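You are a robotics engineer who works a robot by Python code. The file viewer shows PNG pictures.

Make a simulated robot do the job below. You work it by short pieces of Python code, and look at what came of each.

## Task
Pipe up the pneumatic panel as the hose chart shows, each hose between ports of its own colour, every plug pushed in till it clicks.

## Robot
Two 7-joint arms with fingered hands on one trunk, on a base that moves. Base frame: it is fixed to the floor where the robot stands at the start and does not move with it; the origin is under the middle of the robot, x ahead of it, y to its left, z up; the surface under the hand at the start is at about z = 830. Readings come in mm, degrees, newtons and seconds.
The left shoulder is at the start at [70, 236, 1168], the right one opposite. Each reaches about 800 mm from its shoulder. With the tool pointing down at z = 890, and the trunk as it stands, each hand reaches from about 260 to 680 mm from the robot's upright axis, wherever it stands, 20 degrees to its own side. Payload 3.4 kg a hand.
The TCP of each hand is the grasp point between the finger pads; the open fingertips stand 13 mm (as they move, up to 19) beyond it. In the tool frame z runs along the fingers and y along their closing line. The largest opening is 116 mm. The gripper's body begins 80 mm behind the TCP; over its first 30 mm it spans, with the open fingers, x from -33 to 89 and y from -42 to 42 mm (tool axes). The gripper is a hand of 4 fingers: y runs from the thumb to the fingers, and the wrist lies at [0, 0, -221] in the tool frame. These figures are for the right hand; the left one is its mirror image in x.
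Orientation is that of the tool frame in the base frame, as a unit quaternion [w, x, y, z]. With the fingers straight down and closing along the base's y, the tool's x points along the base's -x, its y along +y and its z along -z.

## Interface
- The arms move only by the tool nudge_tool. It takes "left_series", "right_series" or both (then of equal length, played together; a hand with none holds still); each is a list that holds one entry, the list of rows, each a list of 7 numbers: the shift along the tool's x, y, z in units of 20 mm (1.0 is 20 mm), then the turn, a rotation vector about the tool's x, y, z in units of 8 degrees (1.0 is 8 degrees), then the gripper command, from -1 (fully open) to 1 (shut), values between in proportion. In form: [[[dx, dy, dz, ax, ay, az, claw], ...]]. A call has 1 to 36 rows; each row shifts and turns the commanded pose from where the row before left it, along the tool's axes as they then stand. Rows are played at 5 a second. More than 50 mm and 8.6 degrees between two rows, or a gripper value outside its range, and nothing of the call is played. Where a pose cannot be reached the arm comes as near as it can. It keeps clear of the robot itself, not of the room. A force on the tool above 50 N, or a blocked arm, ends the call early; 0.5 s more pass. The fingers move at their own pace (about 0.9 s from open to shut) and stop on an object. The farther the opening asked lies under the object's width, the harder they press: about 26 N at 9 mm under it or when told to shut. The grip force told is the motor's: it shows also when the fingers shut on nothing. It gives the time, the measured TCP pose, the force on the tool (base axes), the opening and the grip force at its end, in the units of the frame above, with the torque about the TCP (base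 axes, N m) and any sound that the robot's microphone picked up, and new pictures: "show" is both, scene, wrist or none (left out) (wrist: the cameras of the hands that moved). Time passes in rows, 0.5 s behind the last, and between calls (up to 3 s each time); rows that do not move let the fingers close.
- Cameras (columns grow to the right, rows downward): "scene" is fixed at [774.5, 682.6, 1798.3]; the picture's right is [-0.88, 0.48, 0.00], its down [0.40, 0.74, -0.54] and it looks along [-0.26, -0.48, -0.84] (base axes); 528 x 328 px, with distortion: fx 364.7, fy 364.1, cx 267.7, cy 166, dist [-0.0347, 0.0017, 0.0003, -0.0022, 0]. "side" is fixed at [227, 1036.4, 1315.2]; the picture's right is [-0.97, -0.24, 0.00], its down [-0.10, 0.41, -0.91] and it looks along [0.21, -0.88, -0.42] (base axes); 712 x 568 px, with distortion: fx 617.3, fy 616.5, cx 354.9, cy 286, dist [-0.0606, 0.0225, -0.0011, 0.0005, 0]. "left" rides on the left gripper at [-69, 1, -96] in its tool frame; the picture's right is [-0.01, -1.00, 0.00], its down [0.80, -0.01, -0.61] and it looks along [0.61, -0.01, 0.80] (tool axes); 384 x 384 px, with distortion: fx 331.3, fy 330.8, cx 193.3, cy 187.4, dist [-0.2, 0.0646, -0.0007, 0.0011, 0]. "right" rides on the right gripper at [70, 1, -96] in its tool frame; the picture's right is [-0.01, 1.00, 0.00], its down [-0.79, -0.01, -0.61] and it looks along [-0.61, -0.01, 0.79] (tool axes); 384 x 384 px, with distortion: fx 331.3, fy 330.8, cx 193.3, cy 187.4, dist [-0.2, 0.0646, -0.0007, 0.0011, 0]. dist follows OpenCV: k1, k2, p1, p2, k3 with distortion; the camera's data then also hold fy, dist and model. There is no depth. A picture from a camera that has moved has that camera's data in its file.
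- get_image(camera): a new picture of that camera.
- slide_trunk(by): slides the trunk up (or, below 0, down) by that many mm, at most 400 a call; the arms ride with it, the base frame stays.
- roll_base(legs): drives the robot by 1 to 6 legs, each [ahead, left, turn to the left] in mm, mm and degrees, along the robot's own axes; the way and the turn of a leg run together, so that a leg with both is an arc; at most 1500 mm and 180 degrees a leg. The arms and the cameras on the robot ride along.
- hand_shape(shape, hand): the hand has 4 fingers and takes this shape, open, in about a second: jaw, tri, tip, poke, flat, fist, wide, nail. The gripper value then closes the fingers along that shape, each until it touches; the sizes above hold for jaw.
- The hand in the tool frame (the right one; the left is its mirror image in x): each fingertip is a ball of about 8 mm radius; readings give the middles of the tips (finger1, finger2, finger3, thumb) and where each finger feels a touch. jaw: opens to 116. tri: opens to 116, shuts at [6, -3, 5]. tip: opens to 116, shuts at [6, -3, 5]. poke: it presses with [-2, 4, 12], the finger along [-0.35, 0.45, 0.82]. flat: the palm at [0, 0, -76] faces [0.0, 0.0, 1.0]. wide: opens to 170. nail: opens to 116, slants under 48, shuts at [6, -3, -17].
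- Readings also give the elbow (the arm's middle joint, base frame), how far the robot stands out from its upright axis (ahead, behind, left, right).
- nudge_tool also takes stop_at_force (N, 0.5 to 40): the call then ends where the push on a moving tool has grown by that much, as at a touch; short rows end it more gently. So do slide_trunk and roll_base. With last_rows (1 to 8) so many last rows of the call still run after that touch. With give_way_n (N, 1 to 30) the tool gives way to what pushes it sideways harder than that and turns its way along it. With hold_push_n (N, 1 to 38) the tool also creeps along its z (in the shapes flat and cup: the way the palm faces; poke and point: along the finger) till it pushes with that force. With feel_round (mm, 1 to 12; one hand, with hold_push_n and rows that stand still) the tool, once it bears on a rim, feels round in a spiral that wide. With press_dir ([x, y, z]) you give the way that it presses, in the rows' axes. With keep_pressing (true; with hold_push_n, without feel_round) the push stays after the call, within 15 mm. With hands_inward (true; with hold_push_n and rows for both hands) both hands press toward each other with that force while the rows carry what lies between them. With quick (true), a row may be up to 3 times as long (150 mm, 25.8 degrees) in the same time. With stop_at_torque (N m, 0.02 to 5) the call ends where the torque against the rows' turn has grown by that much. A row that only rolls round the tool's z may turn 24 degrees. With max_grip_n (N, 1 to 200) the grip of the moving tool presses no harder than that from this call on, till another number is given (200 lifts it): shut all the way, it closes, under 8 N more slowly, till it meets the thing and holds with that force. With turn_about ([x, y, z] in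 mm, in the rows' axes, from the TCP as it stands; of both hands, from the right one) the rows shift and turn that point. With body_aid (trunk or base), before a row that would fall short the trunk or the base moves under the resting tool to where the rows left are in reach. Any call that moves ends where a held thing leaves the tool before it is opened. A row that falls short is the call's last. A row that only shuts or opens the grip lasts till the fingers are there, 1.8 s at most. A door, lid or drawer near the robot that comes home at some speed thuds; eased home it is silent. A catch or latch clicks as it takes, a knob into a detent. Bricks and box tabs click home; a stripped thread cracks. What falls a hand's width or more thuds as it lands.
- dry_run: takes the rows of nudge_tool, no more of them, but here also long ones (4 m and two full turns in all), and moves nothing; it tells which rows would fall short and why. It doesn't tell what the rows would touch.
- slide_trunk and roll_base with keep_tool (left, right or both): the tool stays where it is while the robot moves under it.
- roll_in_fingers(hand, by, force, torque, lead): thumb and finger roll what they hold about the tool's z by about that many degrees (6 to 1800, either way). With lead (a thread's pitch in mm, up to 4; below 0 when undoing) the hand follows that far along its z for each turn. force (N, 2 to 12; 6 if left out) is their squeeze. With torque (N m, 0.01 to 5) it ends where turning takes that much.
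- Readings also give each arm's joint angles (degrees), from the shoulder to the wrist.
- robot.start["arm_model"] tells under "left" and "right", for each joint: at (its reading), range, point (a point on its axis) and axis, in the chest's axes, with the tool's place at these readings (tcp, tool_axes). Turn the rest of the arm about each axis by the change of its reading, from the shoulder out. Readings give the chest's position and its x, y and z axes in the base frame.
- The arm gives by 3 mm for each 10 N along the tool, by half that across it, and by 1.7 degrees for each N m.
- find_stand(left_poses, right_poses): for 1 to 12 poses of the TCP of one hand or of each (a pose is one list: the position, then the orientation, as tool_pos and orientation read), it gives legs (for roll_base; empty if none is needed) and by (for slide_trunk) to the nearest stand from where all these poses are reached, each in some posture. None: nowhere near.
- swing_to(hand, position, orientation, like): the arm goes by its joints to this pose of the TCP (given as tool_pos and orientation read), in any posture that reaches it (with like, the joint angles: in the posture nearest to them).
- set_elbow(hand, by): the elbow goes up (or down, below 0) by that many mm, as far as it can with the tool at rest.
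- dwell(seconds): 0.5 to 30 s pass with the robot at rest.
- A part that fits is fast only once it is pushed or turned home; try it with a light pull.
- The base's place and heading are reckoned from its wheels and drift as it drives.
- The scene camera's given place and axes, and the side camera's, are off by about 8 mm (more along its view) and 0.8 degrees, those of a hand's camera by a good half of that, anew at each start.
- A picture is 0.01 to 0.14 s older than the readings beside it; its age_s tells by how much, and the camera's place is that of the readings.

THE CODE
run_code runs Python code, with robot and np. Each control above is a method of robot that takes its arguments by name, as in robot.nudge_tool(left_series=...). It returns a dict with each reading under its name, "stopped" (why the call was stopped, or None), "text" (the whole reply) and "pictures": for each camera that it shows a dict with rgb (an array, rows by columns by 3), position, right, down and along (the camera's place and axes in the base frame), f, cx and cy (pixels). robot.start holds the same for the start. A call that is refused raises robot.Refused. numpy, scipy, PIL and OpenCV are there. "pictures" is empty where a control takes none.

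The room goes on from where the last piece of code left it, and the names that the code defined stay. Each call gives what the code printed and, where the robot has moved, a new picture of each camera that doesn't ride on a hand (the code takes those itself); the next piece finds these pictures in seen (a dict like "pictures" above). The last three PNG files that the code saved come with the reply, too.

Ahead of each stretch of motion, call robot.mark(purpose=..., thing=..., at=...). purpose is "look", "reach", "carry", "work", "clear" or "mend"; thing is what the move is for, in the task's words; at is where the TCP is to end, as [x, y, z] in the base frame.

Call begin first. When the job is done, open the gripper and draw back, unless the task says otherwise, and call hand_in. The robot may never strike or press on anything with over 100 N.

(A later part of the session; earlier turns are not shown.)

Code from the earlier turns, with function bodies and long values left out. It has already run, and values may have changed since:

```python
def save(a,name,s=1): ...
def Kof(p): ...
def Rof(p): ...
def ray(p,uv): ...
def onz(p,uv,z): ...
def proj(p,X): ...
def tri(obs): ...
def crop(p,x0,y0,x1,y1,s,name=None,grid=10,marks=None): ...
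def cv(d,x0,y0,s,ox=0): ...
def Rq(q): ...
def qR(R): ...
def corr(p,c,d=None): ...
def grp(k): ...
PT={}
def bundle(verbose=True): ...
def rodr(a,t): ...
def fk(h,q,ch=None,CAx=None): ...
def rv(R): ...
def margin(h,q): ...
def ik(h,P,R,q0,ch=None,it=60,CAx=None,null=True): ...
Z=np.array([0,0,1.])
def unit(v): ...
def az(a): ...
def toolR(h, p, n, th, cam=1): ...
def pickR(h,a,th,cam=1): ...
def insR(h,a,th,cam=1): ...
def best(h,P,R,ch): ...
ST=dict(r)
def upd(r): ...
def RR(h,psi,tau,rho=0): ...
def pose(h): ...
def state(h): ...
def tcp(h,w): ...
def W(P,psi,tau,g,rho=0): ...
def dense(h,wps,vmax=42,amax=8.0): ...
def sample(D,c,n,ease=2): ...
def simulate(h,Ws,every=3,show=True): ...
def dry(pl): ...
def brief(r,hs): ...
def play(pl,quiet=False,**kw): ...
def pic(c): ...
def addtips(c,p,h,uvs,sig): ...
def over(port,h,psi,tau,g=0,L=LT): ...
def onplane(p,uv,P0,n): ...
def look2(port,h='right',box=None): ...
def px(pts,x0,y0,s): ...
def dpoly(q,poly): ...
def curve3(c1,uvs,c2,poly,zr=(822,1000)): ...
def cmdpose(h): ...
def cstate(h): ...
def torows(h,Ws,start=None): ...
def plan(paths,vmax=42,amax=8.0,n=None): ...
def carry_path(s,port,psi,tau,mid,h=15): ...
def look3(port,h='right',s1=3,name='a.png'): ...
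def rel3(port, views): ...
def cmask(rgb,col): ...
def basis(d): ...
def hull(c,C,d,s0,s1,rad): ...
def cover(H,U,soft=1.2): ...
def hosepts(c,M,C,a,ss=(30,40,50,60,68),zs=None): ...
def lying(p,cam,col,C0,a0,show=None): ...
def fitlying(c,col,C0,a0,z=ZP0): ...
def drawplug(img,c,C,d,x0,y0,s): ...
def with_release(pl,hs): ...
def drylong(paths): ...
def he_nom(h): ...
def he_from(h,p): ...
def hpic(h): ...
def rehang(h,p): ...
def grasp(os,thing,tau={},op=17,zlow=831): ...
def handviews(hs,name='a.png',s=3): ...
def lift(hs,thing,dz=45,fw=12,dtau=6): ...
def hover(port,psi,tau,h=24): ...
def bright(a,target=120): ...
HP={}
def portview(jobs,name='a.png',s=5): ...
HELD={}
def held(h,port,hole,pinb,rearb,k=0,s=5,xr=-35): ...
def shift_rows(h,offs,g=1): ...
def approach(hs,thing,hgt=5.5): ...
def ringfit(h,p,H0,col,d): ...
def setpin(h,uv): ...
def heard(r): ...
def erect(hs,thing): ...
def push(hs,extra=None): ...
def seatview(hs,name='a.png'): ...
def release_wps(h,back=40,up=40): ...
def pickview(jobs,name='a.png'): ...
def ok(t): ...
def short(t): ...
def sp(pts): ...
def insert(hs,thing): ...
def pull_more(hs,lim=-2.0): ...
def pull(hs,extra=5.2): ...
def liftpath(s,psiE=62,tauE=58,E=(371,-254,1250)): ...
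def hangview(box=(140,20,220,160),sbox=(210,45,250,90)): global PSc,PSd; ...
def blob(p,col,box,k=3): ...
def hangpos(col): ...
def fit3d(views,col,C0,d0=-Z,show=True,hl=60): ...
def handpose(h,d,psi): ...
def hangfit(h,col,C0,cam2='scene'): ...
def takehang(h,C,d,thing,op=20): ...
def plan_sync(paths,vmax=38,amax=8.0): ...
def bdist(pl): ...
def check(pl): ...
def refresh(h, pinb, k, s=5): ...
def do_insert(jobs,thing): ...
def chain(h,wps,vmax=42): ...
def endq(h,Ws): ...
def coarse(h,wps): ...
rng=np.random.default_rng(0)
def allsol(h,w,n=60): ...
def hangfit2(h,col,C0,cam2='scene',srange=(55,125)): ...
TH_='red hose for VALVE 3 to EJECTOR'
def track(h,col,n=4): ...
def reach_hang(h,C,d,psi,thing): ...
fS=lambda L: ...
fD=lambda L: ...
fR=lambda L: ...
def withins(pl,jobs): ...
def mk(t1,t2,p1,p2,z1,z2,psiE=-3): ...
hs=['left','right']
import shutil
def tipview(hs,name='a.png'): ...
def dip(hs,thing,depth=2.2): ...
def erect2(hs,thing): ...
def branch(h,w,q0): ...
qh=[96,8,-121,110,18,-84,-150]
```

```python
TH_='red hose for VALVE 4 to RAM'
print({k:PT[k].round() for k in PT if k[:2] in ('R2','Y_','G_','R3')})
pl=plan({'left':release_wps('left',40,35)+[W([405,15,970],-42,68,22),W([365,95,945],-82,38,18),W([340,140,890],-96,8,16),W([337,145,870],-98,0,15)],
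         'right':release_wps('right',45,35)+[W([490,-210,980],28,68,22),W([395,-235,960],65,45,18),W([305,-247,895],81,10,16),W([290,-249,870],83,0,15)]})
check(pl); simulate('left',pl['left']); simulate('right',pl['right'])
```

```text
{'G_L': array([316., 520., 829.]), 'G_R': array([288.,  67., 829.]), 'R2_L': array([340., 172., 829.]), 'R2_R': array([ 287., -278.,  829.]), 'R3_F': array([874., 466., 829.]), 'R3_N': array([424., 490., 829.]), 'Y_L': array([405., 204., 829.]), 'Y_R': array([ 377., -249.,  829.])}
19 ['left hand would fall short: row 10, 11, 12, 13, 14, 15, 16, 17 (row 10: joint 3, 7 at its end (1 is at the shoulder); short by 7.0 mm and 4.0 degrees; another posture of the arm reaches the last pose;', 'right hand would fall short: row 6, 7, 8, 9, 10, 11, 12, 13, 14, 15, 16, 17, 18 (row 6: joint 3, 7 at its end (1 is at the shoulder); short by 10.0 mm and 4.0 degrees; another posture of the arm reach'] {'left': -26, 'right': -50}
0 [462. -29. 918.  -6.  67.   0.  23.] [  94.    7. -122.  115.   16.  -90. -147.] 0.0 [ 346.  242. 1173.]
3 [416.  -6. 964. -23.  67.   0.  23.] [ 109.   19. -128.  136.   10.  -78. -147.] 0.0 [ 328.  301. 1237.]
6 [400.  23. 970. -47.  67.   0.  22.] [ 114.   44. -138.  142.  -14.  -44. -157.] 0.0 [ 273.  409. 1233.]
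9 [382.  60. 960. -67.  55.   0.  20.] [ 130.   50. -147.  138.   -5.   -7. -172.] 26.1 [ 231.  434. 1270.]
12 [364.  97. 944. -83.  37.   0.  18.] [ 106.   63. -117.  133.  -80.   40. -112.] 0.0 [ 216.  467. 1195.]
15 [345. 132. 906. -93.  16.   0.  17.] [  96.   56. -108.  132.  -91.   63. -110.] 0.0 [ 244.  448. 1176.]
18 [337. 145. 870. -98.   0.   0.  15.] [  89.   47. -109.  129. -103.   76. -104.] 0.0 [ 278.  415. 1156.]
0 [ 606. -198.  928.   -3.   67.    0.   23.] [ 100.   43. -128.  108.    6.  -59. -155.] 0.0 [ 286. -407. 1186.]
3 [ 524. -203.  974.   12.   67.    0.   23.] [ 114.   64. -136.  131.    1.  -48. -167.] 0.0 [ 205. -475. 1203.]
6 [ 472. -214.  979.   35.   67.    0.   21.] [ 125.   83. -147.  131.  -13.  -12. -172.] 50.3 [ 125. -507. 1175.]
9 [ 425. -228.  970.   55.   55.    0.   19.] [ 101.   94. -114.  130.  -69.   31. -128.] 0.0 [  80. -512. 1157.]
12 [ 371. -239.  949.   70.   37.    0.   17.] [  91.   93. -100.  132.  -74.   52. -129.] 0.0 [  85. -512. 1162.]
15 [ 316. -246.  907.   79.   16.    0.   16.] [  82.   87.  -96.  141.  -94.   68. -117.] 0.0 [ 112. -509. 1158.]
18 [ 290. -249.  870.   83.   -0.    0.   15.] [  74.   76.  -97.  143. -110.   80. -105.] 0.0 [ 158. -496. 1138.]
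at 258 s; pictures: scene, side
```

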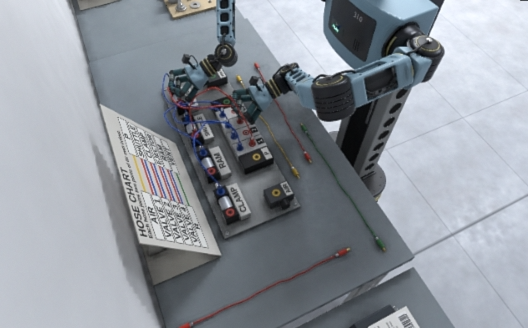

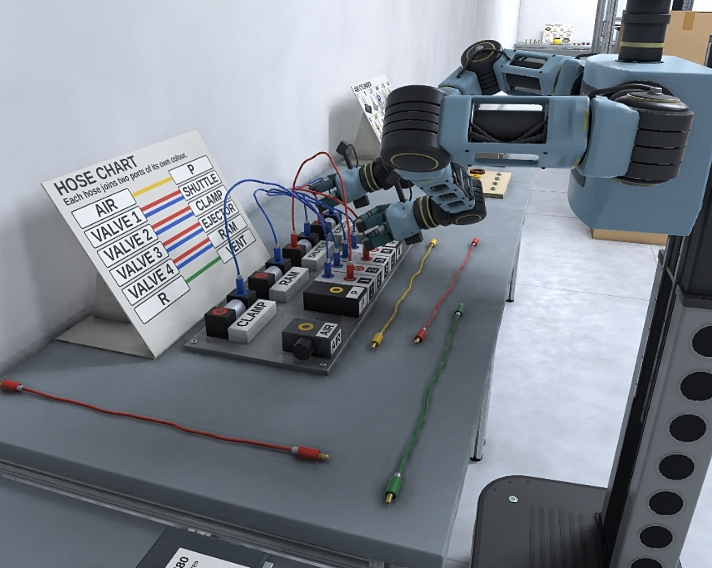

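```python
def mkL(t1,p2,t2): return release_wps('left',40,35)+[W([412,-5,968],-38,t1,22),W([385,40,962],p2,t2,20),W([355,105,925],-90,32,17),W([339,141,885],-97,6,15),W([337,145,870],-98,0,15)]
def mkR(t1,p2,t2): return release_wps('right',45,35)+[W([505,-205,970],24,t1,22),W([440,-220,965],p2,t2,20),W([350,-240,925],75,30,17),W([298,-248,885],82,6,15),W([290,-249,870],83,0,15)]
for a in [(70,-70,68),(73,-72,72),(75,-75,76)]: print(a,end=' '); check(plan({'left':mkL(*a)},n=19))
for a in [(70,52,68),(73,55,72),(76,55,76)]: print(a,end=' '); check(plan({'right':mkR(*a)},n=19))
```

```text
(70, -70, 68) 19 ['every row is in reach'] {'left': 5}
(73, -72, 72) 19 ['every row is in reach'] {'left': 5}
(75, -75, 76) 19 ['left hand would fall short: row 12, 13, 14, 15, 16, 17, 18, 19 (row 12: joint 3, 5 at its end (1 is at the shoulder); short by 18.0 mm and 10.0 degrees; another posture of the arm reaches the last pos'] {'left': 5}
(70, 52, 68) 19 ['right hand would fall short: row 7, 8, 9, 10, 11, 12, 13, 14, 15, 16, 17, 18, 19 (row 7: joint 3, 7 at its end (1 is at the shoulder); short by 14.0 mm and 6.0 degrees; another posture of the arm reac'] {'right': -10}
(73, 55, 72) 19 ["right hand would fall short: row 8 (row 8: the arm can't take that pose from this posture; short by 15.0 mm and 7.0 degrees; another posture of the arm reaches the last pose; with body_aid the robot l"] {'right': -11}
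(76, 55, 76) 19 ['right hand would fall short: row 15, 16, 17, 18, 19 (row 15: joint 2, 5 at its end (1 is at the shoulder); short by 14.0 mm and 6.0 degrees; another posture of the arm reaches the last pose; with body'] {'right': -186}
at 258 s; pictures: scene, side
```

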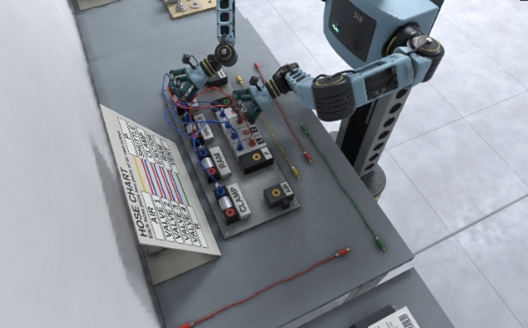

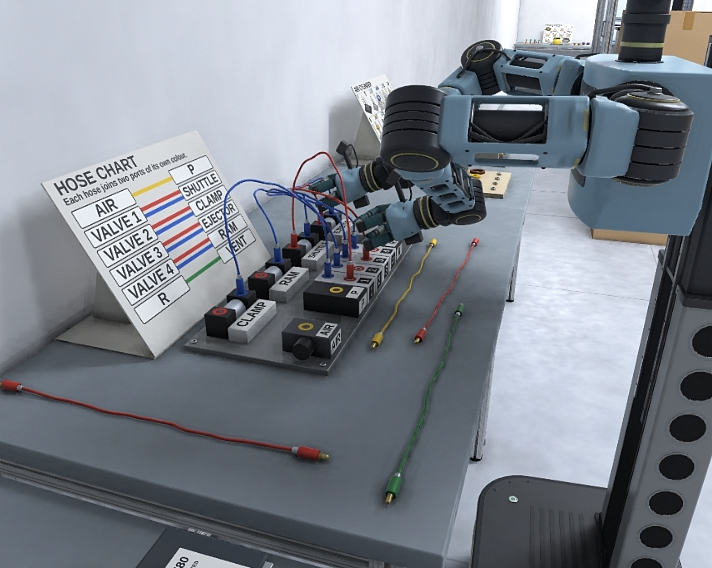

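```python
def search(h,wps,idx,n,tries=25,sd=(12,10,12,6,4),want=3):
    res=[]
    for i in range(tries):
        w=np.array(wps,float)
        if i: 
            for k in idx: w[k,:5]+=rng.normal(0,1,5)*sd
        pl=plan({h:list(w)},n=n)
        try:
            if ok(dry(pl)): res.append((simulate(h,pl[h],show=False),w))
        except robot.Refused as e: pass
        if len(res)>=want: break
    print(h,'ok',len(res),'of',i+1,[round(r[0]) for r in res]); return res
wR=release_wps('right',45,35)+[W([530,-215,975],32,72,22),W([465,-235,980],57,66,20),W([360,-243,930],76,30,17),W([298,-248,885],82,6,15),W([290,-249,870],83,0,15)]
res=search('right',wR,[2,3],20,want=5)
for m,w in res: print(round(m),w[2:4,:5].round().tolist())
```

```text
right ok 5 of 7 [1, -895, 1, 0, 1]
1 [[530.0, -215.0, 975.0, 32.0, 72.0], [465.0, -235.0, 980.0, 57.0, 66.0]]
-895 [[515.0, -243.0, 977.0, 34.0, 75.0], [458.0, -248.0, 961.0, 60.0, 69.0]]
1 [[519.0, -220.0, 966.0, 21.0, 73.0], [475.0, -237.0, 963.0, 56.0, 71.0]]
0 [[511.0, -214.0, 965.0, 40.0, 66.0], [485.0, -242.0, 983.0, 58.0, 65.0]]
1 [[525.0, -213.0, 983.0, 34.0, 73.0], [485.0, -224.0, 945.0, 55.0, 60.0]]
at 258 s; pictures: scene, side
```

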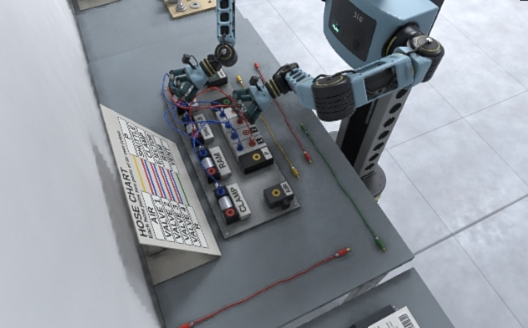

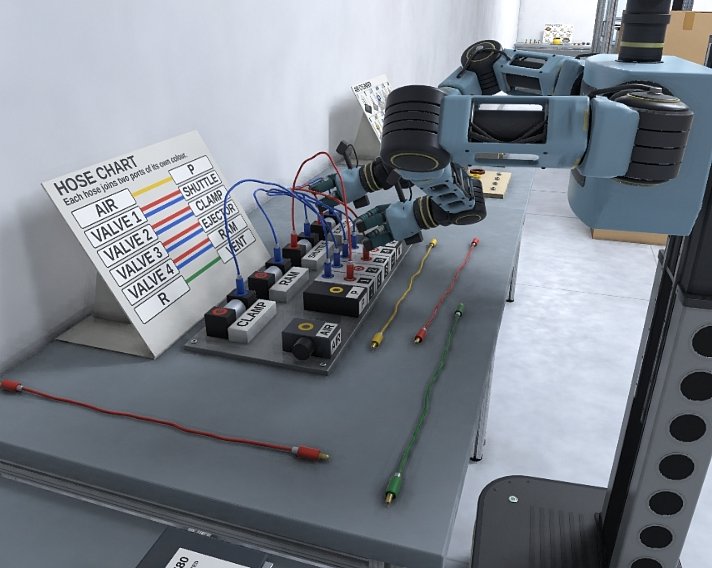

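```python
pl=plan({'left':mkL(71,-71,70),'right':wR},n=20)
pr_=with_release(pl,['left','right'])
if check(pl) and ok(dry(pr_)):
    robot.mark(purpose='reach',thing=TH_,at=tcp('left',pl['left'][-1])[0].tolist())
    r=play(pr_)
    OS=pickview({'left':('r',PT['R2_L'],84),'right':('r',PT['R2_R'],-96)})
    ps=pic('scene'); pd=pic('side'); crop(ps,150,60,270,200,8,'b.png',grid=10); crop(pd,220,140,400,300,6,'c.png',grid=10)
```

```text
20 ['every row is in reach'] {'left': 5, 'right': 1}
left G [337.  143.  869.  -98.2   0.1  -0.1] F [-0.5, -0.5, -1.0] T [0.02, 0.02, 0.03] w 15.2 gf 0.0 q [ 106.   40. -125.  129.  -96.   64. -101.]
right G [ 290.9 -246.9  870.2   82.6   -0.1   -0.3] F [0.4, -0.1, -0.2] T [-0.03, -0.02, 0.0] w 14.7 gf 0.1 q [  92.   75. -115.  143. -109.   76. -102.]
t 264.9 stopped None ["left joints allow a turn about the tool's z of: [70.0, -270.0]", "right joints allow a turn about the tool's z of: [270.0, -70.0]"]
left C [340.8 172.9 828.9] 83.2 A [337.5 145.1 828.5] -97.8
right C [ 287.  -274.9  828.9] -97.0 A [ 290.4 -247.1  828.5] 82.9
at 265 s; pictures: scene, side, a.png, b.png, c.png
```

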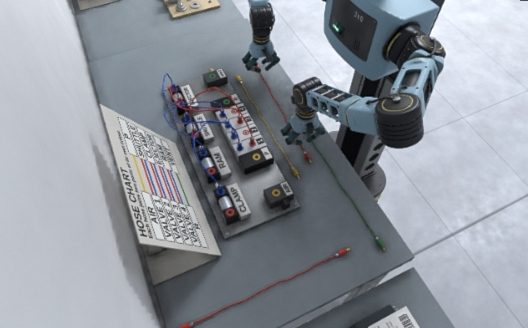

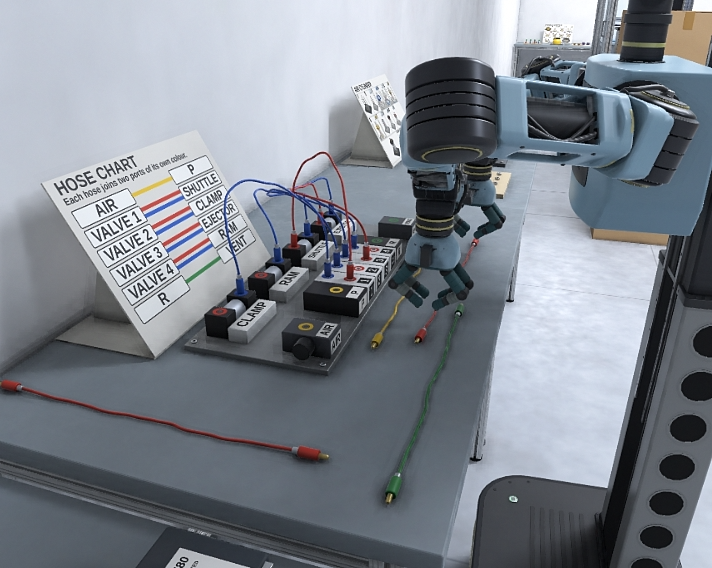

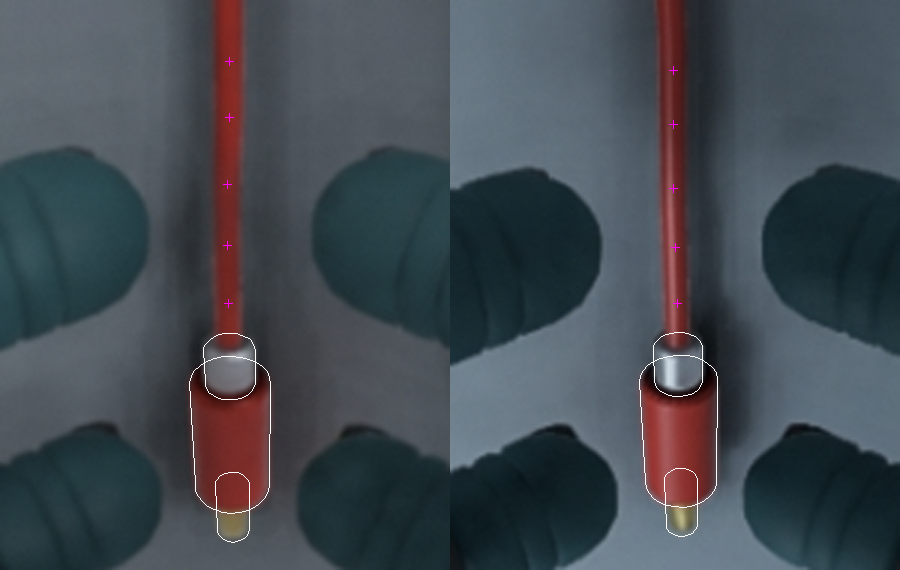

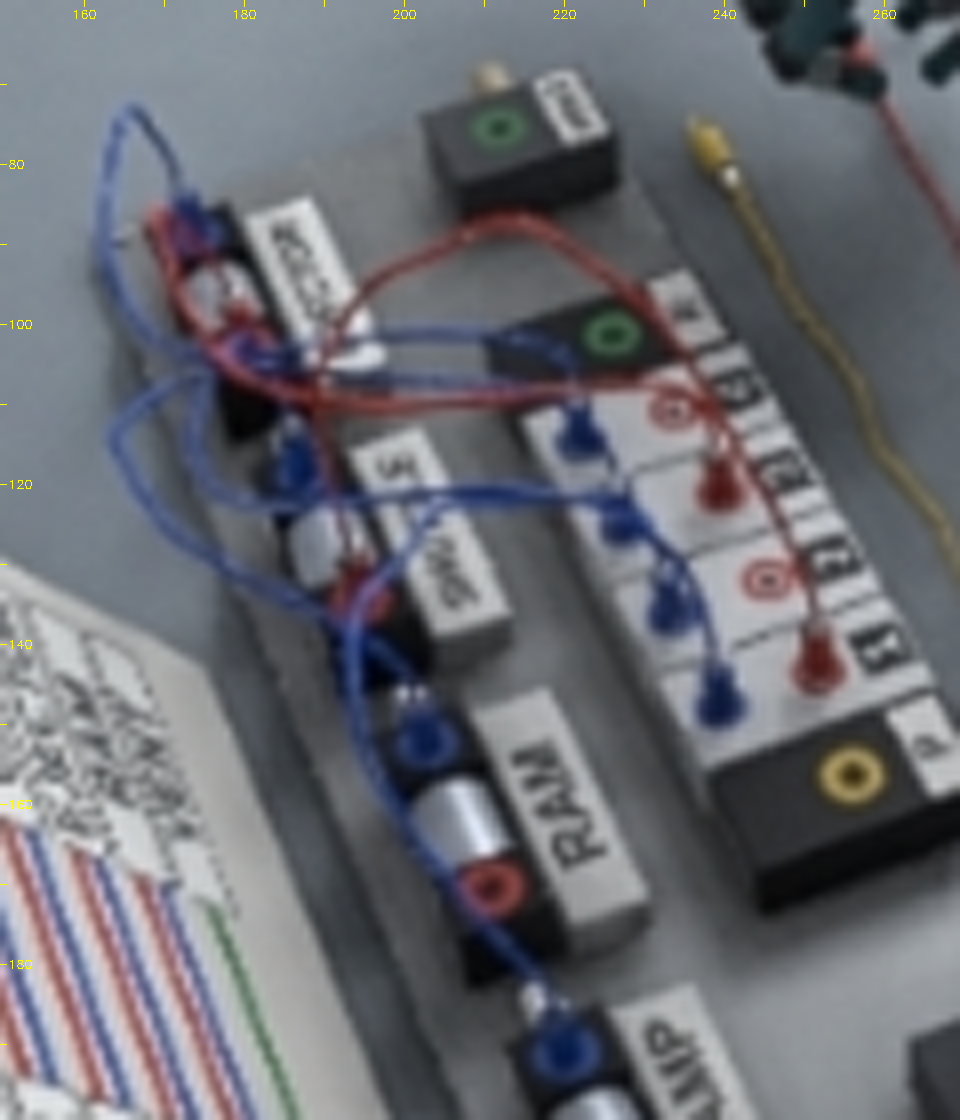

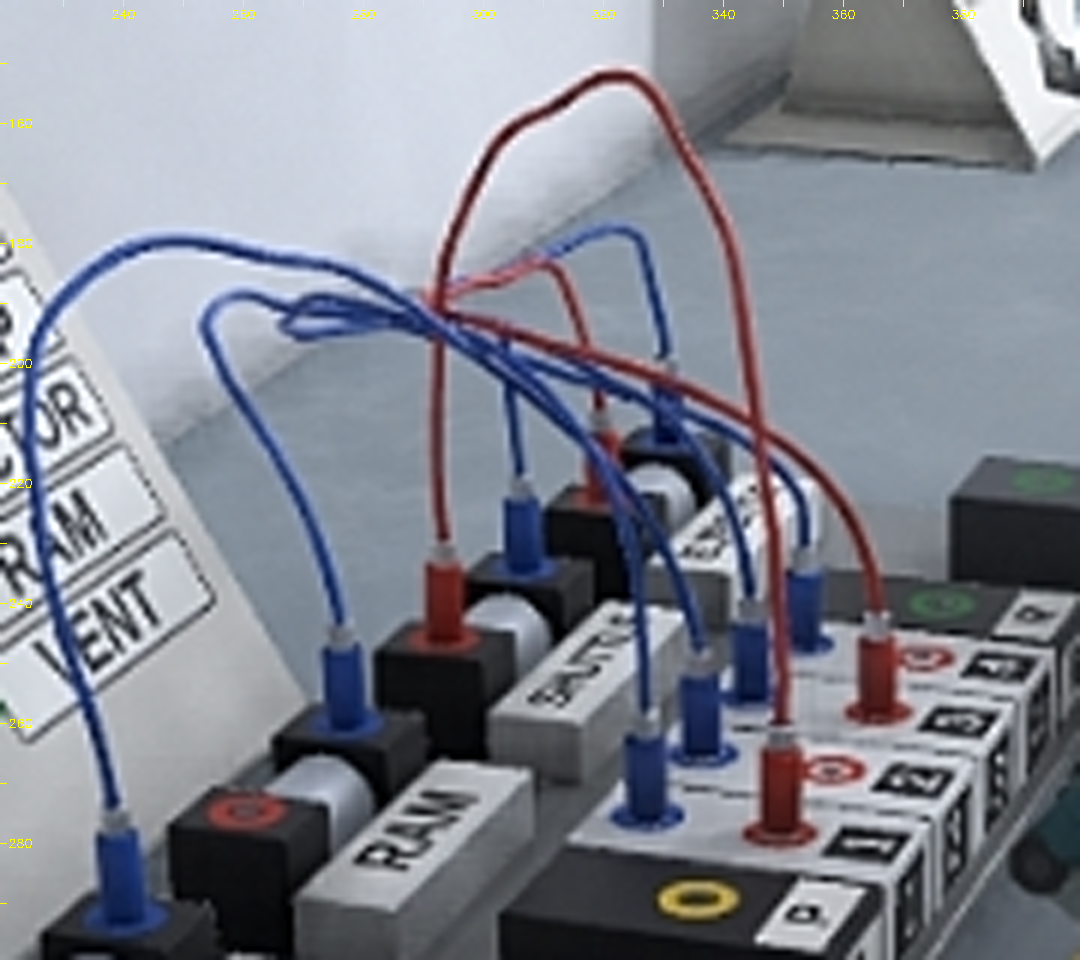

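```python
r=grasp(OS,TH_,op=14)
handviews(['left','right'])
```

```text
[[-18.8, 6.9, -15.8], [18.4, 7.3, -15.9], [19.0, -6.7, -16.0], [-19.2, -4.1, -16.4]]
[[17.3, 7.1, -17.5], [-19.7, 7.7, -16.8], [-18.3, -7.2, -17.4], [18.4, -5.5, -16.7]]
left G [337.9 144.4 829.4 -97.7   0.1  -0.1] F [-0.2, 0.4, 1.7] T [-0.02, 0.0, 0.03] w 0.0 gf 7.1 q [ 101.   37. -129.  126. -102.   59.  -98.]
right G [ 291.  -248.8  830.5   83.1   -0.3    0.4] F [0.0, 0.7, 1.0] T [-0.01, 0.02, -0.02] w 0.2 gf 6.4 q [  87.   72. -119.  139. -115.   71. -101.]
t 268.2 stopped None ["left joints allow a turn about the tool's z of: [70.0, -280.0]", "right joints allow a turn about the tool's z of: [270.0, -70.0]"]
at 268 s; pictures: scene, side, a.png
```

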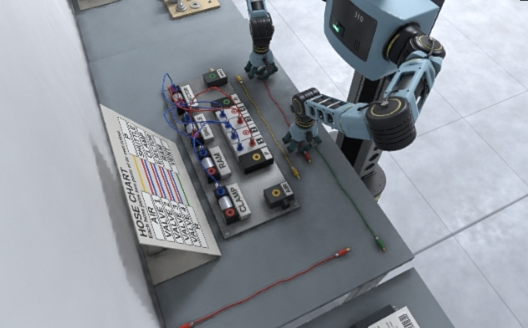

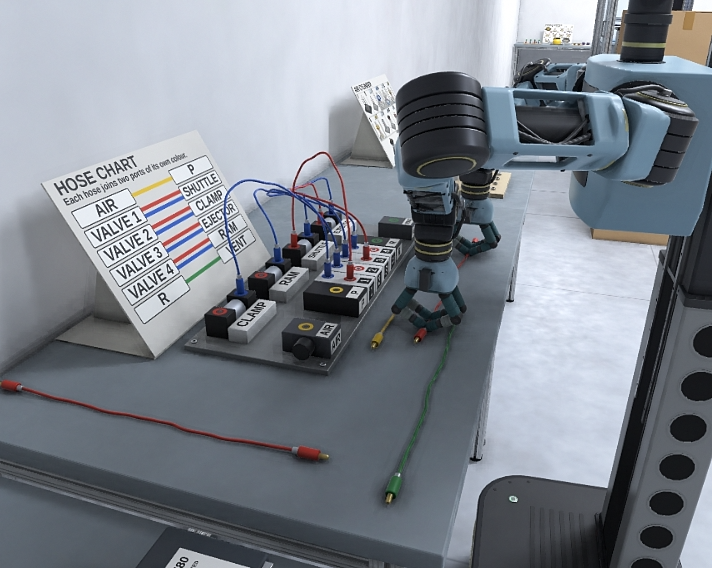

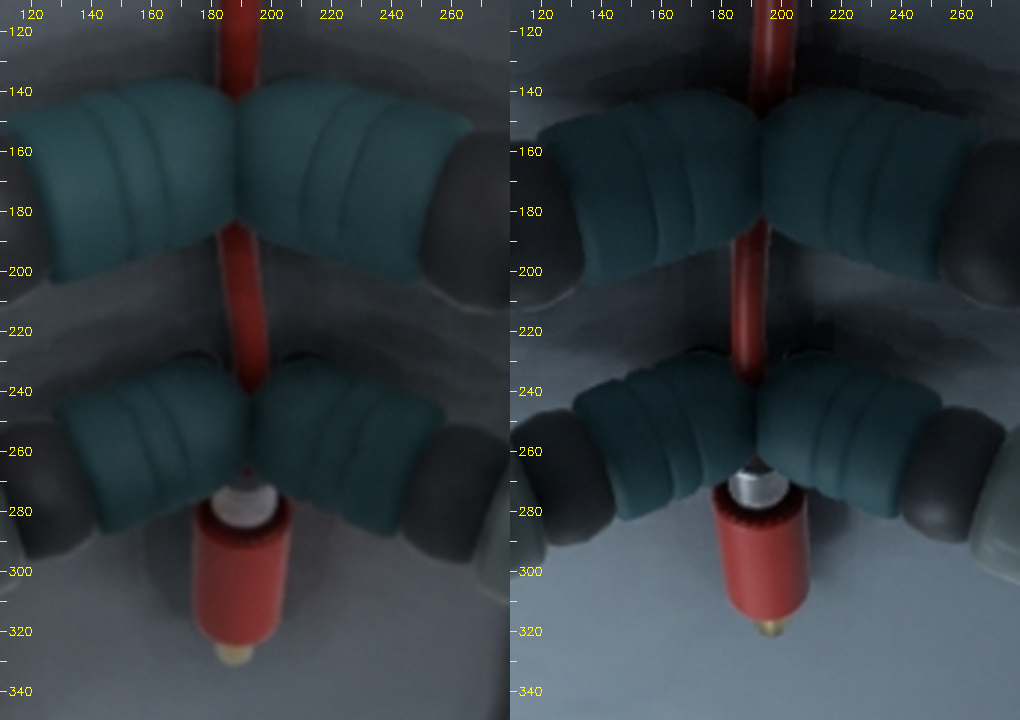

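```python
def search2(paths,idx,jobs,tries=20,sd=(8,6,10,5,3),vmax=32,amax=7):
    for i in range(tries):
        P={h:np.array(w,float) for h,w in paths.items()}
        if i:
            for h,ks in idx.items():
                for k in ks: P[h][k,:5]+=rng.normal(0,1,5)*sd
        pl=plan_sync({h:list(w) for h,w in P.items()},vmax=vmax,amax=amax)
        ex=withins(pl,jobs) if jobs else pl
        if len(ex['left'])>36: print('too long',len(ex['left'])); return pl
        t=dry(ex)
        if ok(t): print('try',i,'ok',len(pl['left']),{h:P[h][idx[h],:5].round().tolist() for h in idx}); return pl
        if i<2: print(short(t))
    return None
sL,sR=cstate('left'),cstate('right')
paths={'left':[W(sL[:3]+[0,-3,18],sL[3],1,0),W([350,130,900],-94,16,0),W([390,125,975],-80,46,0),W([440,130,1015],-58,68,0),W([505,140,1000],-34,70,0),W([575,132,965],-17,68,0),W([628,112,946],-11,68,0),hover('RAr',-10,68,19)],
       'right':[W(sR[:3]+[1,4,18],sR[3],1,0),W([318,-215,905],80,16,0),W([372,-150,990],72,44,0),W([420,-105,1040],62,64,0),W([455,-88,1055],55,67,0),W([475,-78,1035],52,68,0),W([486,-68,985],50,68,0),hover('r4',50,68,19)]}
pl=search2(paths,{'left':[3,4]},{'left':'RAr','right':'r4'})
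if pl: print(bdist(pl)); simulate('left',pl['left']); simulate('right',pl['right'])
```

```text
['left hand would fall short: row 19, 20, 21, 22, 23, 25, 26 (row 19: joint 5 at its end (1 is at the shoulder); short by 6.0 mm and 1.0 degrees; another posture of the arm reaches the last pose; with b']
['left hand would fall short: row 20, 21, 22, 23, 24, 26, 27 (row 20: joint 5 at its end (1 is at the shoulder); short by 8.0 mm and 1.0 degrees; another posture of the arm reaches the last pose; with b']
try 10 ok 25 {'left': [[432.0, 139.0, 1003.0, -61.0, 72.0], [525.0, 139.0, 996.0, -47.0, 75.0]]}
[313. 297. 282. 268. 256. 244. 234. 226. 221. 221. 222. 223. 223. 221. 222. 226. 228. 229. 230. 231. 231. 226. 226. 229. 231.]
0 [336. 142. 845. -98.   1.  -0.   0.] [  97.   42. -121.  127. -102.   65. -101.] 0.0 [ 289.  399. 1178.]
3 [353. 129. 908. -93.  19.   0.   0.] [  91.   58. -103.  130.  -90.   63. -113.] 0.0 [ 237.  452. 1163.]
6 [378. 125. 959. -85.  38.   0.   0.] [  85.   70.  -92.  129.  -76.   53. -122.] 0.0 [ 189.  481. 1155.]
9 [402. 128. 988. -74.  56.   0.   0.] [  75.   79.  -85.  130.  -64.   36. -132.] 0.0 [ 147.  498. 1149.]
12 [ 430.  139. 1003.  -61.   72.    0.    0.] [  60.   85.  -77.  131.  -44.   15. -153.] 0.0 [ 118.  504. 1146.]
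15 [520. 139. 997. -48.  75.   0.   0.] [  69.   72.  -86.  120. -112.    4.  -81.] 0.0 [ 173.  486. 1130.]
18 [554. 137. 980. -28.  70.   0.   0.] [  25.   48.  -36.  121. -155.   40.  -59.] 0.0 [ 173.  427. 1001.]
21 [616. 117. 950. -12.  68.   0.   0.] [  74.   48.  -90.  105. -164.   50.  -10.] 83.7 [ 265.  418. 1109.]
24 [663.  99. 939. -10.  68.   0.   0.] [ 112.   13. -147.   90. -164.   41.   45.] 34.1 [ 327.  282. 1247.]
0 [ 291. -244.  845.   83.    1.    0.    0.] [  84.   73. -112.  140. -113.   73. -102.] 0.0 [ 173. -491. 1144.]
3 [ 323. -210.  914.   79.   19.    0.    0.] [  84.   81.  -96.  140.  -94.   66. -111.] 0.0 [ 141. -503. 1155.]
6 [ 357. -167.  970.   74.   37.    0.    0.] [  83.   82.  -87.  138.  -80.   53. -114.] 0.0 [ 134. -505. 1159.]
9 [ 388. -134. 1009.   69.   52.    0.    0.] [  79.   82.  -83.  137.  -76.   39. -112.] 0.0 [ 137. -504. 1157.]
12 [ 418. -106. 1039.   62.   64.    0.    0.] [  77.   79.  -81.  136.  -84.   26. -102.] 0.0 [ 149. -500. 1152.]
15 [ 453.  -89. 1055.   55.   67.    0.    0.] [  77.   72.  -79.  133. -107.   25.  -76.] 0.0 [ 179. -489. 1145.]
18 [ 468.  -82. 1047.   53.   68.    0.    0.] [  73.   69.  -77.  131. -116.   26.  -69.] 0.0 [ 191. -482. 1135.]
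21 [484. -70. 999.  50.  68.   0.   0.] [  60.   62.  -73.  127. -134.   26.  -60.] 0.0 [ 204. -467. 1098.]
24 [490. -63. 934.  50.  68.   0.   0.] [  41.   55.  -62.  121. -140.   24.  -68.] 0.0 [ 194. -448. 1041.]
at 268 s; pictures: scene, side
```

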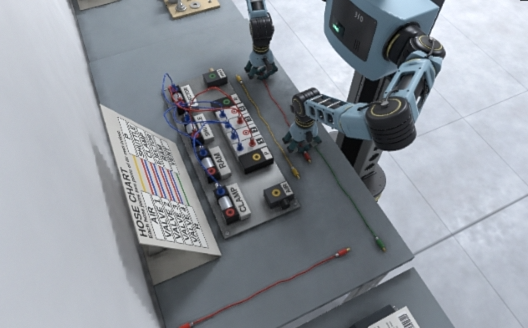

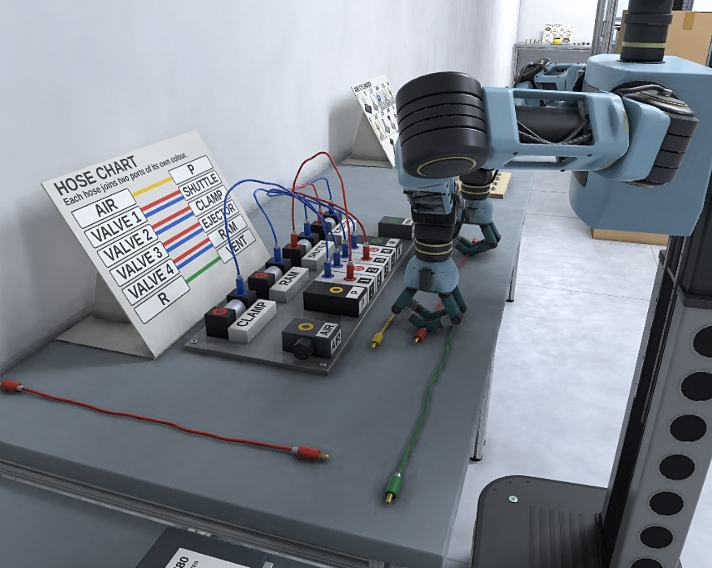

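```python
paths['left'][3]=W([435,135,1002],-62,73,0); paths['left'][4]=W([515,140,992],-42,76,0); paths['left'][5]=W([575,132,965],-19,71,0)
pl=search2(paths,{'left':[3,4]},{'left':'RAr','right':'r4'},tries=8,sd=(4,3,5,3,1.5))
if pl:
    k=int(np.argmax(pl['left'][:,0]>605))+1; print(k,bdist(pl))
    robot.mark(purpose='carry',thing=TH_,at=tcp('left',pl['left'][-1])[0].tolist())
    r=play({h:w[:k] for h,w in pl.items()}); rest={h:w[k:] for h,w in pl.items()}
    ps=pic('scene'); pd=pic('side'); crop(ps,150,50,300,200,6,'b.png',grid=0); crop(pd,200,100,440,320,4,'c.png',grid=0)
    save(np.hstack([hpic('left')['rgb'],hpic('right')['rgb']]),'a.png',1.5)
```

```text
try 0 ok 24 {'left': [[435.0, 135.0, 1002.0, -62.0, 73.0], [515.0, 140.0, 992.0, -42.0, 76.0]]}
21 [313. 297. 282. 269. 256. 244. 234. 226. 221. 219. 219. 219. 219. 219. 222. 226. 228. 229. 230. 230. 226. 226. 229. 231.]
left G [615.1 116.8 949.3 -12.   68.5  -0. ] F [-0.5, -0.5, -0.3] T [-0.03, 0.0, 0.01] w 0.0 gf 6.9 q [  98.   39. -122.  106.    4.  -49. -161.]
right G [ 484.8  -71.3 1000.6   50.1   68.3    0.1] F [0.6, 0.2, 0.3] T [0.0, 0.01, -0.01] w 0.2 gf 7.2 q [  78.   64.  -92.  128. -144.   20.  -44.]
t 273.2 stopped None ["left joints allow a turn about the tool's z of: [30.0, -350.0]", "right joints allow a turn about the tool's z of: [300.0, -150.0]"]
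at 273 s; pictures: scene, side, b.png, c.png, a.png
```

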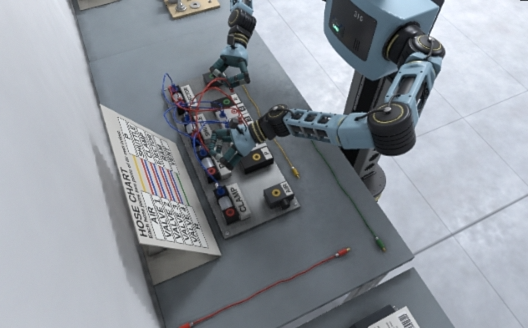

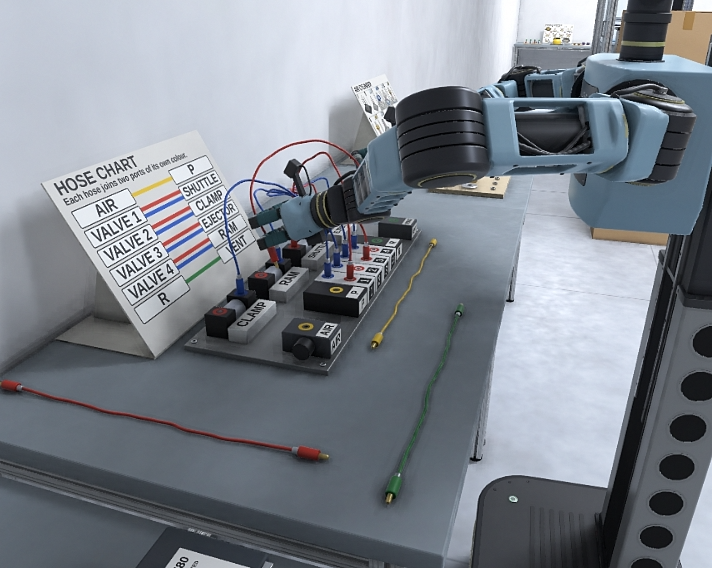

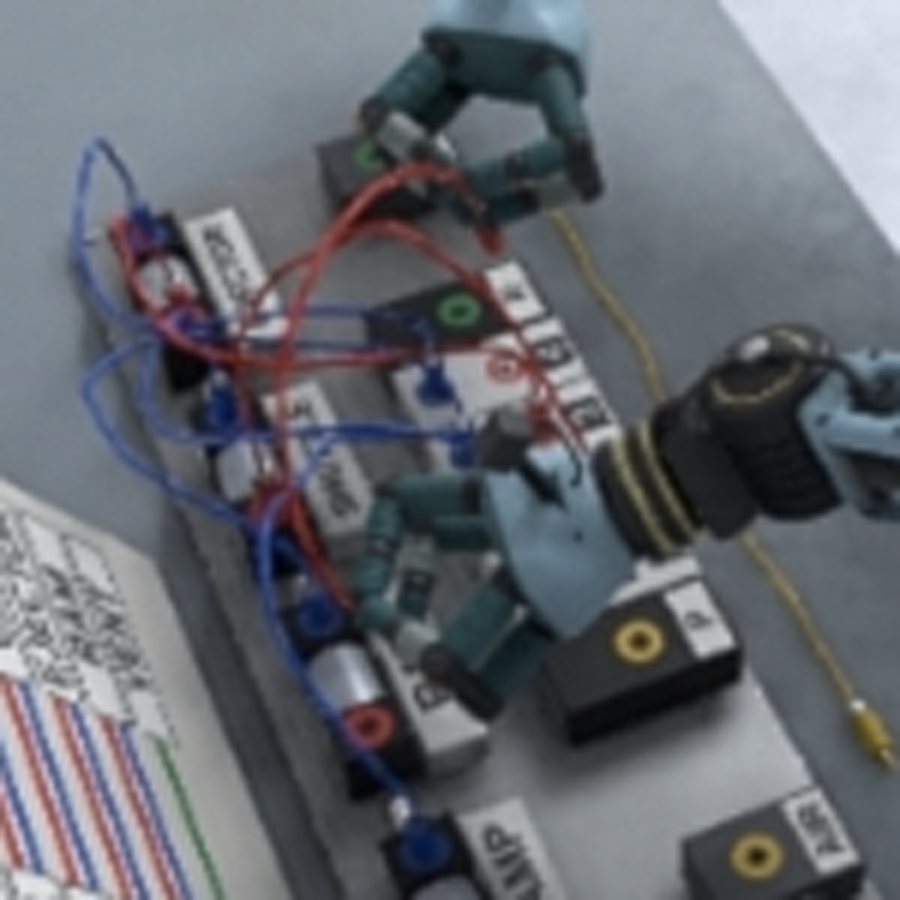

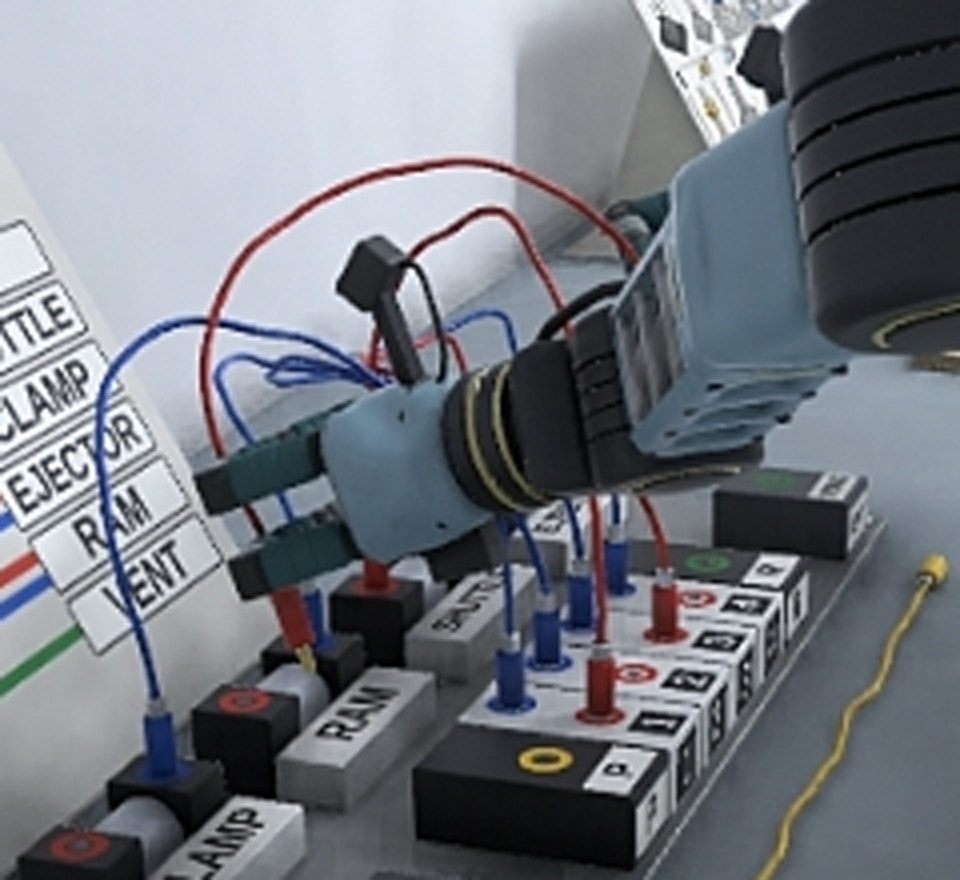

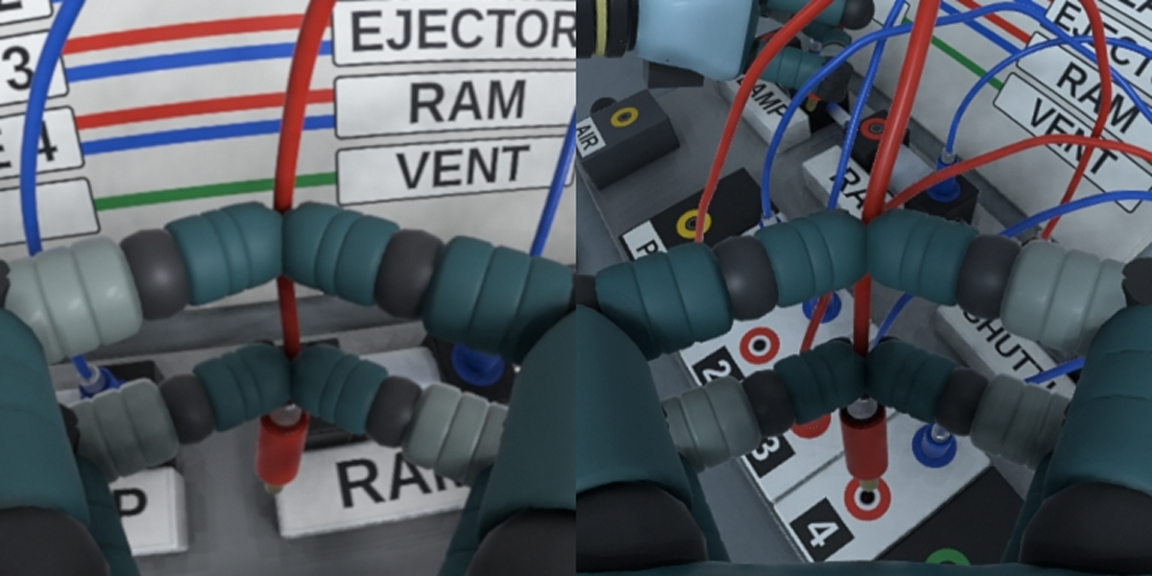

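```python
pl=plan({'left':[hover('RAr',-10,68,18)],'right':[W([486,-68,965],51,68,0),hover('r4',52,68,18)]},vmax=16)
if check(withins(pl,{'left':'RAr','right':'r4'})):
    r=play(pl); portview({'left':'RAr','right':'r4'}); save(np.hstack([HP['left']['rgb'],HP['right']['rgb']]),'b.png',1.5)
```

```text
8 ['every row is in reach'] {'left': 16, 'right': 17}
left G [662.1  99.2 937.9 -10.   68.    0.1] F [-0.7, 0.1, 0.3] T [0.01, -0.02, -0.03] w 0.0 gf 6.8 q [  95.   30. -120.   92.    8.  -45. -162.]
right G [491.1 -64.4 933.6  52.1  68.   -0.2] F [0.4, 1.2, 0.4] T [-0.01, 0.02, -0.01] w 0.2 gf 6.9 q [  58.   60.  -82.  121. -149.   16.  -53.]
t 275.8 stopped None ["left joints allow a turn about the tool's z of: [40.0, -320.0]", "right joints allow a turn about the tool's z of: [310.0, -140.0]"]
at 276 s; pictures: scene, side, a.png, b.png
```

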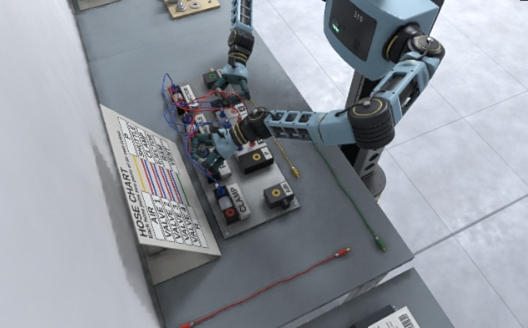

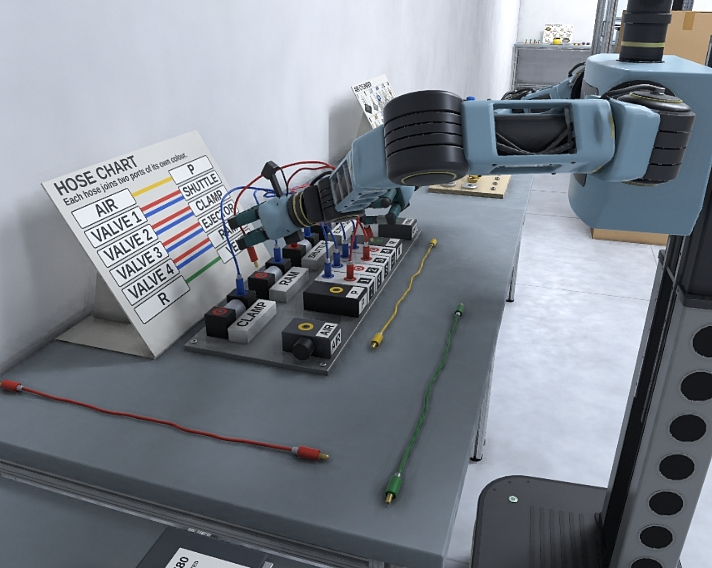

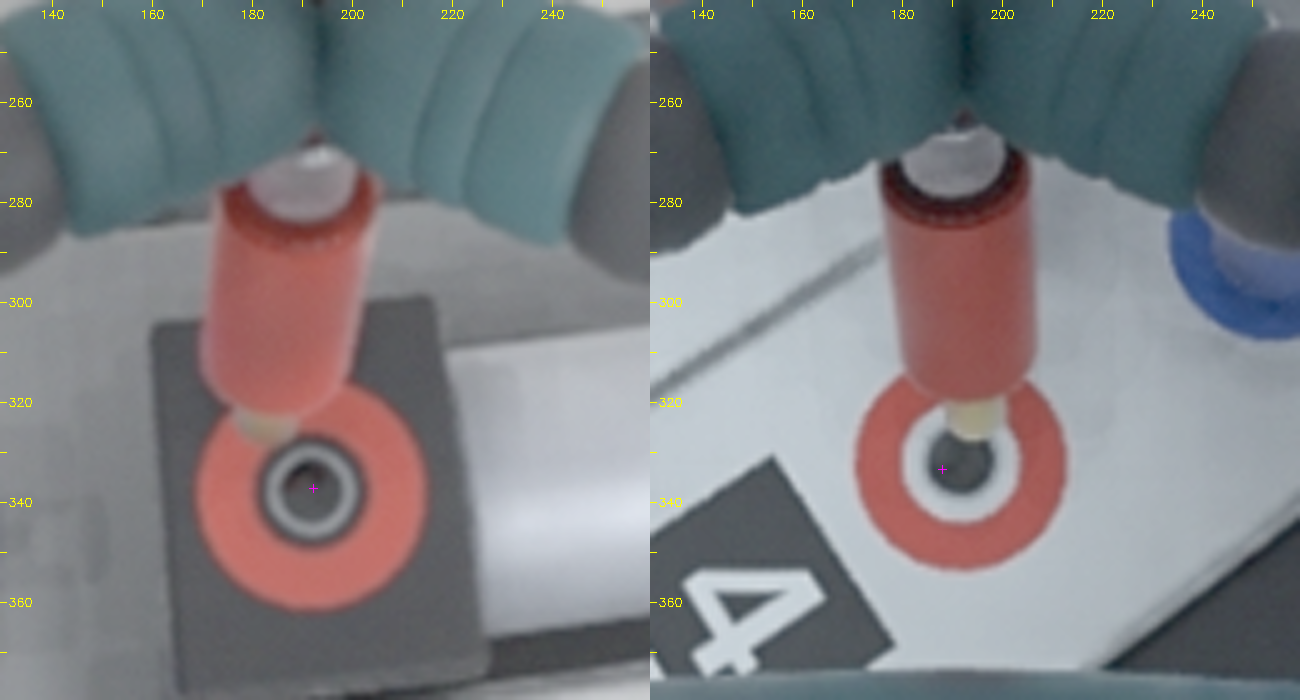

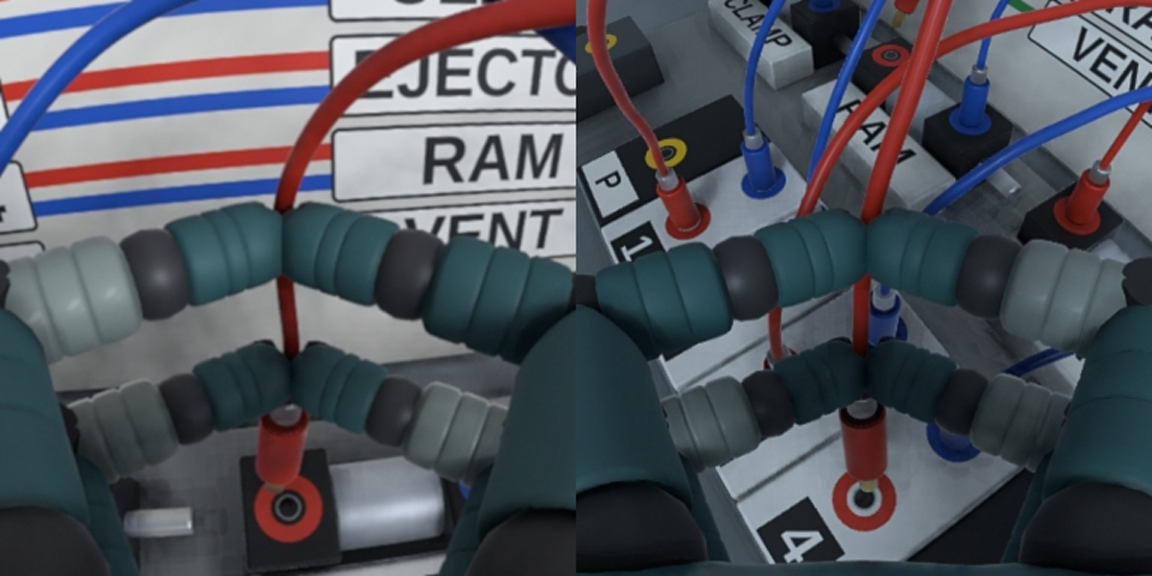

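```python
def tiperr(h):
    P,R=pose(h); return P+R@HELD[h]['tip']-HELD[h]['H']
def insert2(hs,thing):
    approach(hs,thing,hgt=5); shutil.copy('a.png','b.png')
    if not(all(HELD[h]['res']<0.13 and np.linalg.norm(tiperr(h)[:2])<3.5 for h in hs) and not ST['stopped']): print('NOT ALIGNED'); return False
    dip(hs,thing,2.0); shutil.copy('a.png','b.png')
    if any(np.linalg.norm(tiperr(h)[:2])>2.0 for h in hs): print('OFF CENTRE'); return False
    if erect2(hs,thing):
        r=push(hs); n=sum(l.count('snap') for l in heard(r)); seatview(hs); return n==len(hs)
    seatview(hs); print('NOT DONE'); return False
def do_insert(jobs,thing):
    for k,(h,(port,hole,pinb,rearb,*x)) in enumerate(jobs.items()): held(h,port,hole,refresh(h,pinb,k),rearb,k,xr=x[0] if x else -35)
    hs=list(jobs); done=insert2(hs,thing); print('snapped all:',done)
    if done: pull(hs)
    return done
done=do_insert({'left':('RAr',(311,491),(268,446),(298,252)),'right':('r4',(961,462),(975,441),(953,229))},TH_)
```

```text
left pin drift px [0. 0.] 1.0
left hole-map [-0.3  0.2  0. ] tip-hole [ 5.6  3.1 19.9] tip [ 69.4   4.1 -16.5] rear [ 35.    1.4 -16.4] tilt 23
right pin drift px [0. 0.] 1.0
right hole-map [ 2.  -0.6  0. ] tip-hole [ 2.7  1.1 20.9] tip [-69.4   1.  -18.1] rear [-35.   -0.7 -15.5] tilt 26
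left G [656.4  95.8 924.  -10.2  68.    0.1] F [0.2, -0.6, 0.2] T [0.0, 0.0, 0.02] w 0.0 gf 6.6 q [  93.   29. -120.   92.    6.  -46. -160.]
right G [488.3 -65.2 916.9  52.1  68.1  -0.2] F [-0.6, -0.4, -0.2] T [0.01, 0.01, 0.0] w 0.2 gf 7.1 q [  51.   59.  -76.  120. -147.   16.  -59.]
t 277.3 stopped None ["left joints allow a turn about the tool's z of: [40.0, -310.0]", "right joints allow a turn about the tool's z of: [310.0, -130.0]"]
left tip-hole [0.3 0.4 6. ] res 0.04
right tip-hole [0.1 0.1 4.1] res 0.04
left tip-hole [-0.1 -0.2  0. ] F [2.3, -1.1, 5.9]
right tip-hole [-1.6  1.4 -0.4] F [0.7, 1.7, 4.1]
OFF CENTRE
snapped all: False
at 278 s; pictures: scene, side, a.png, b.png
```

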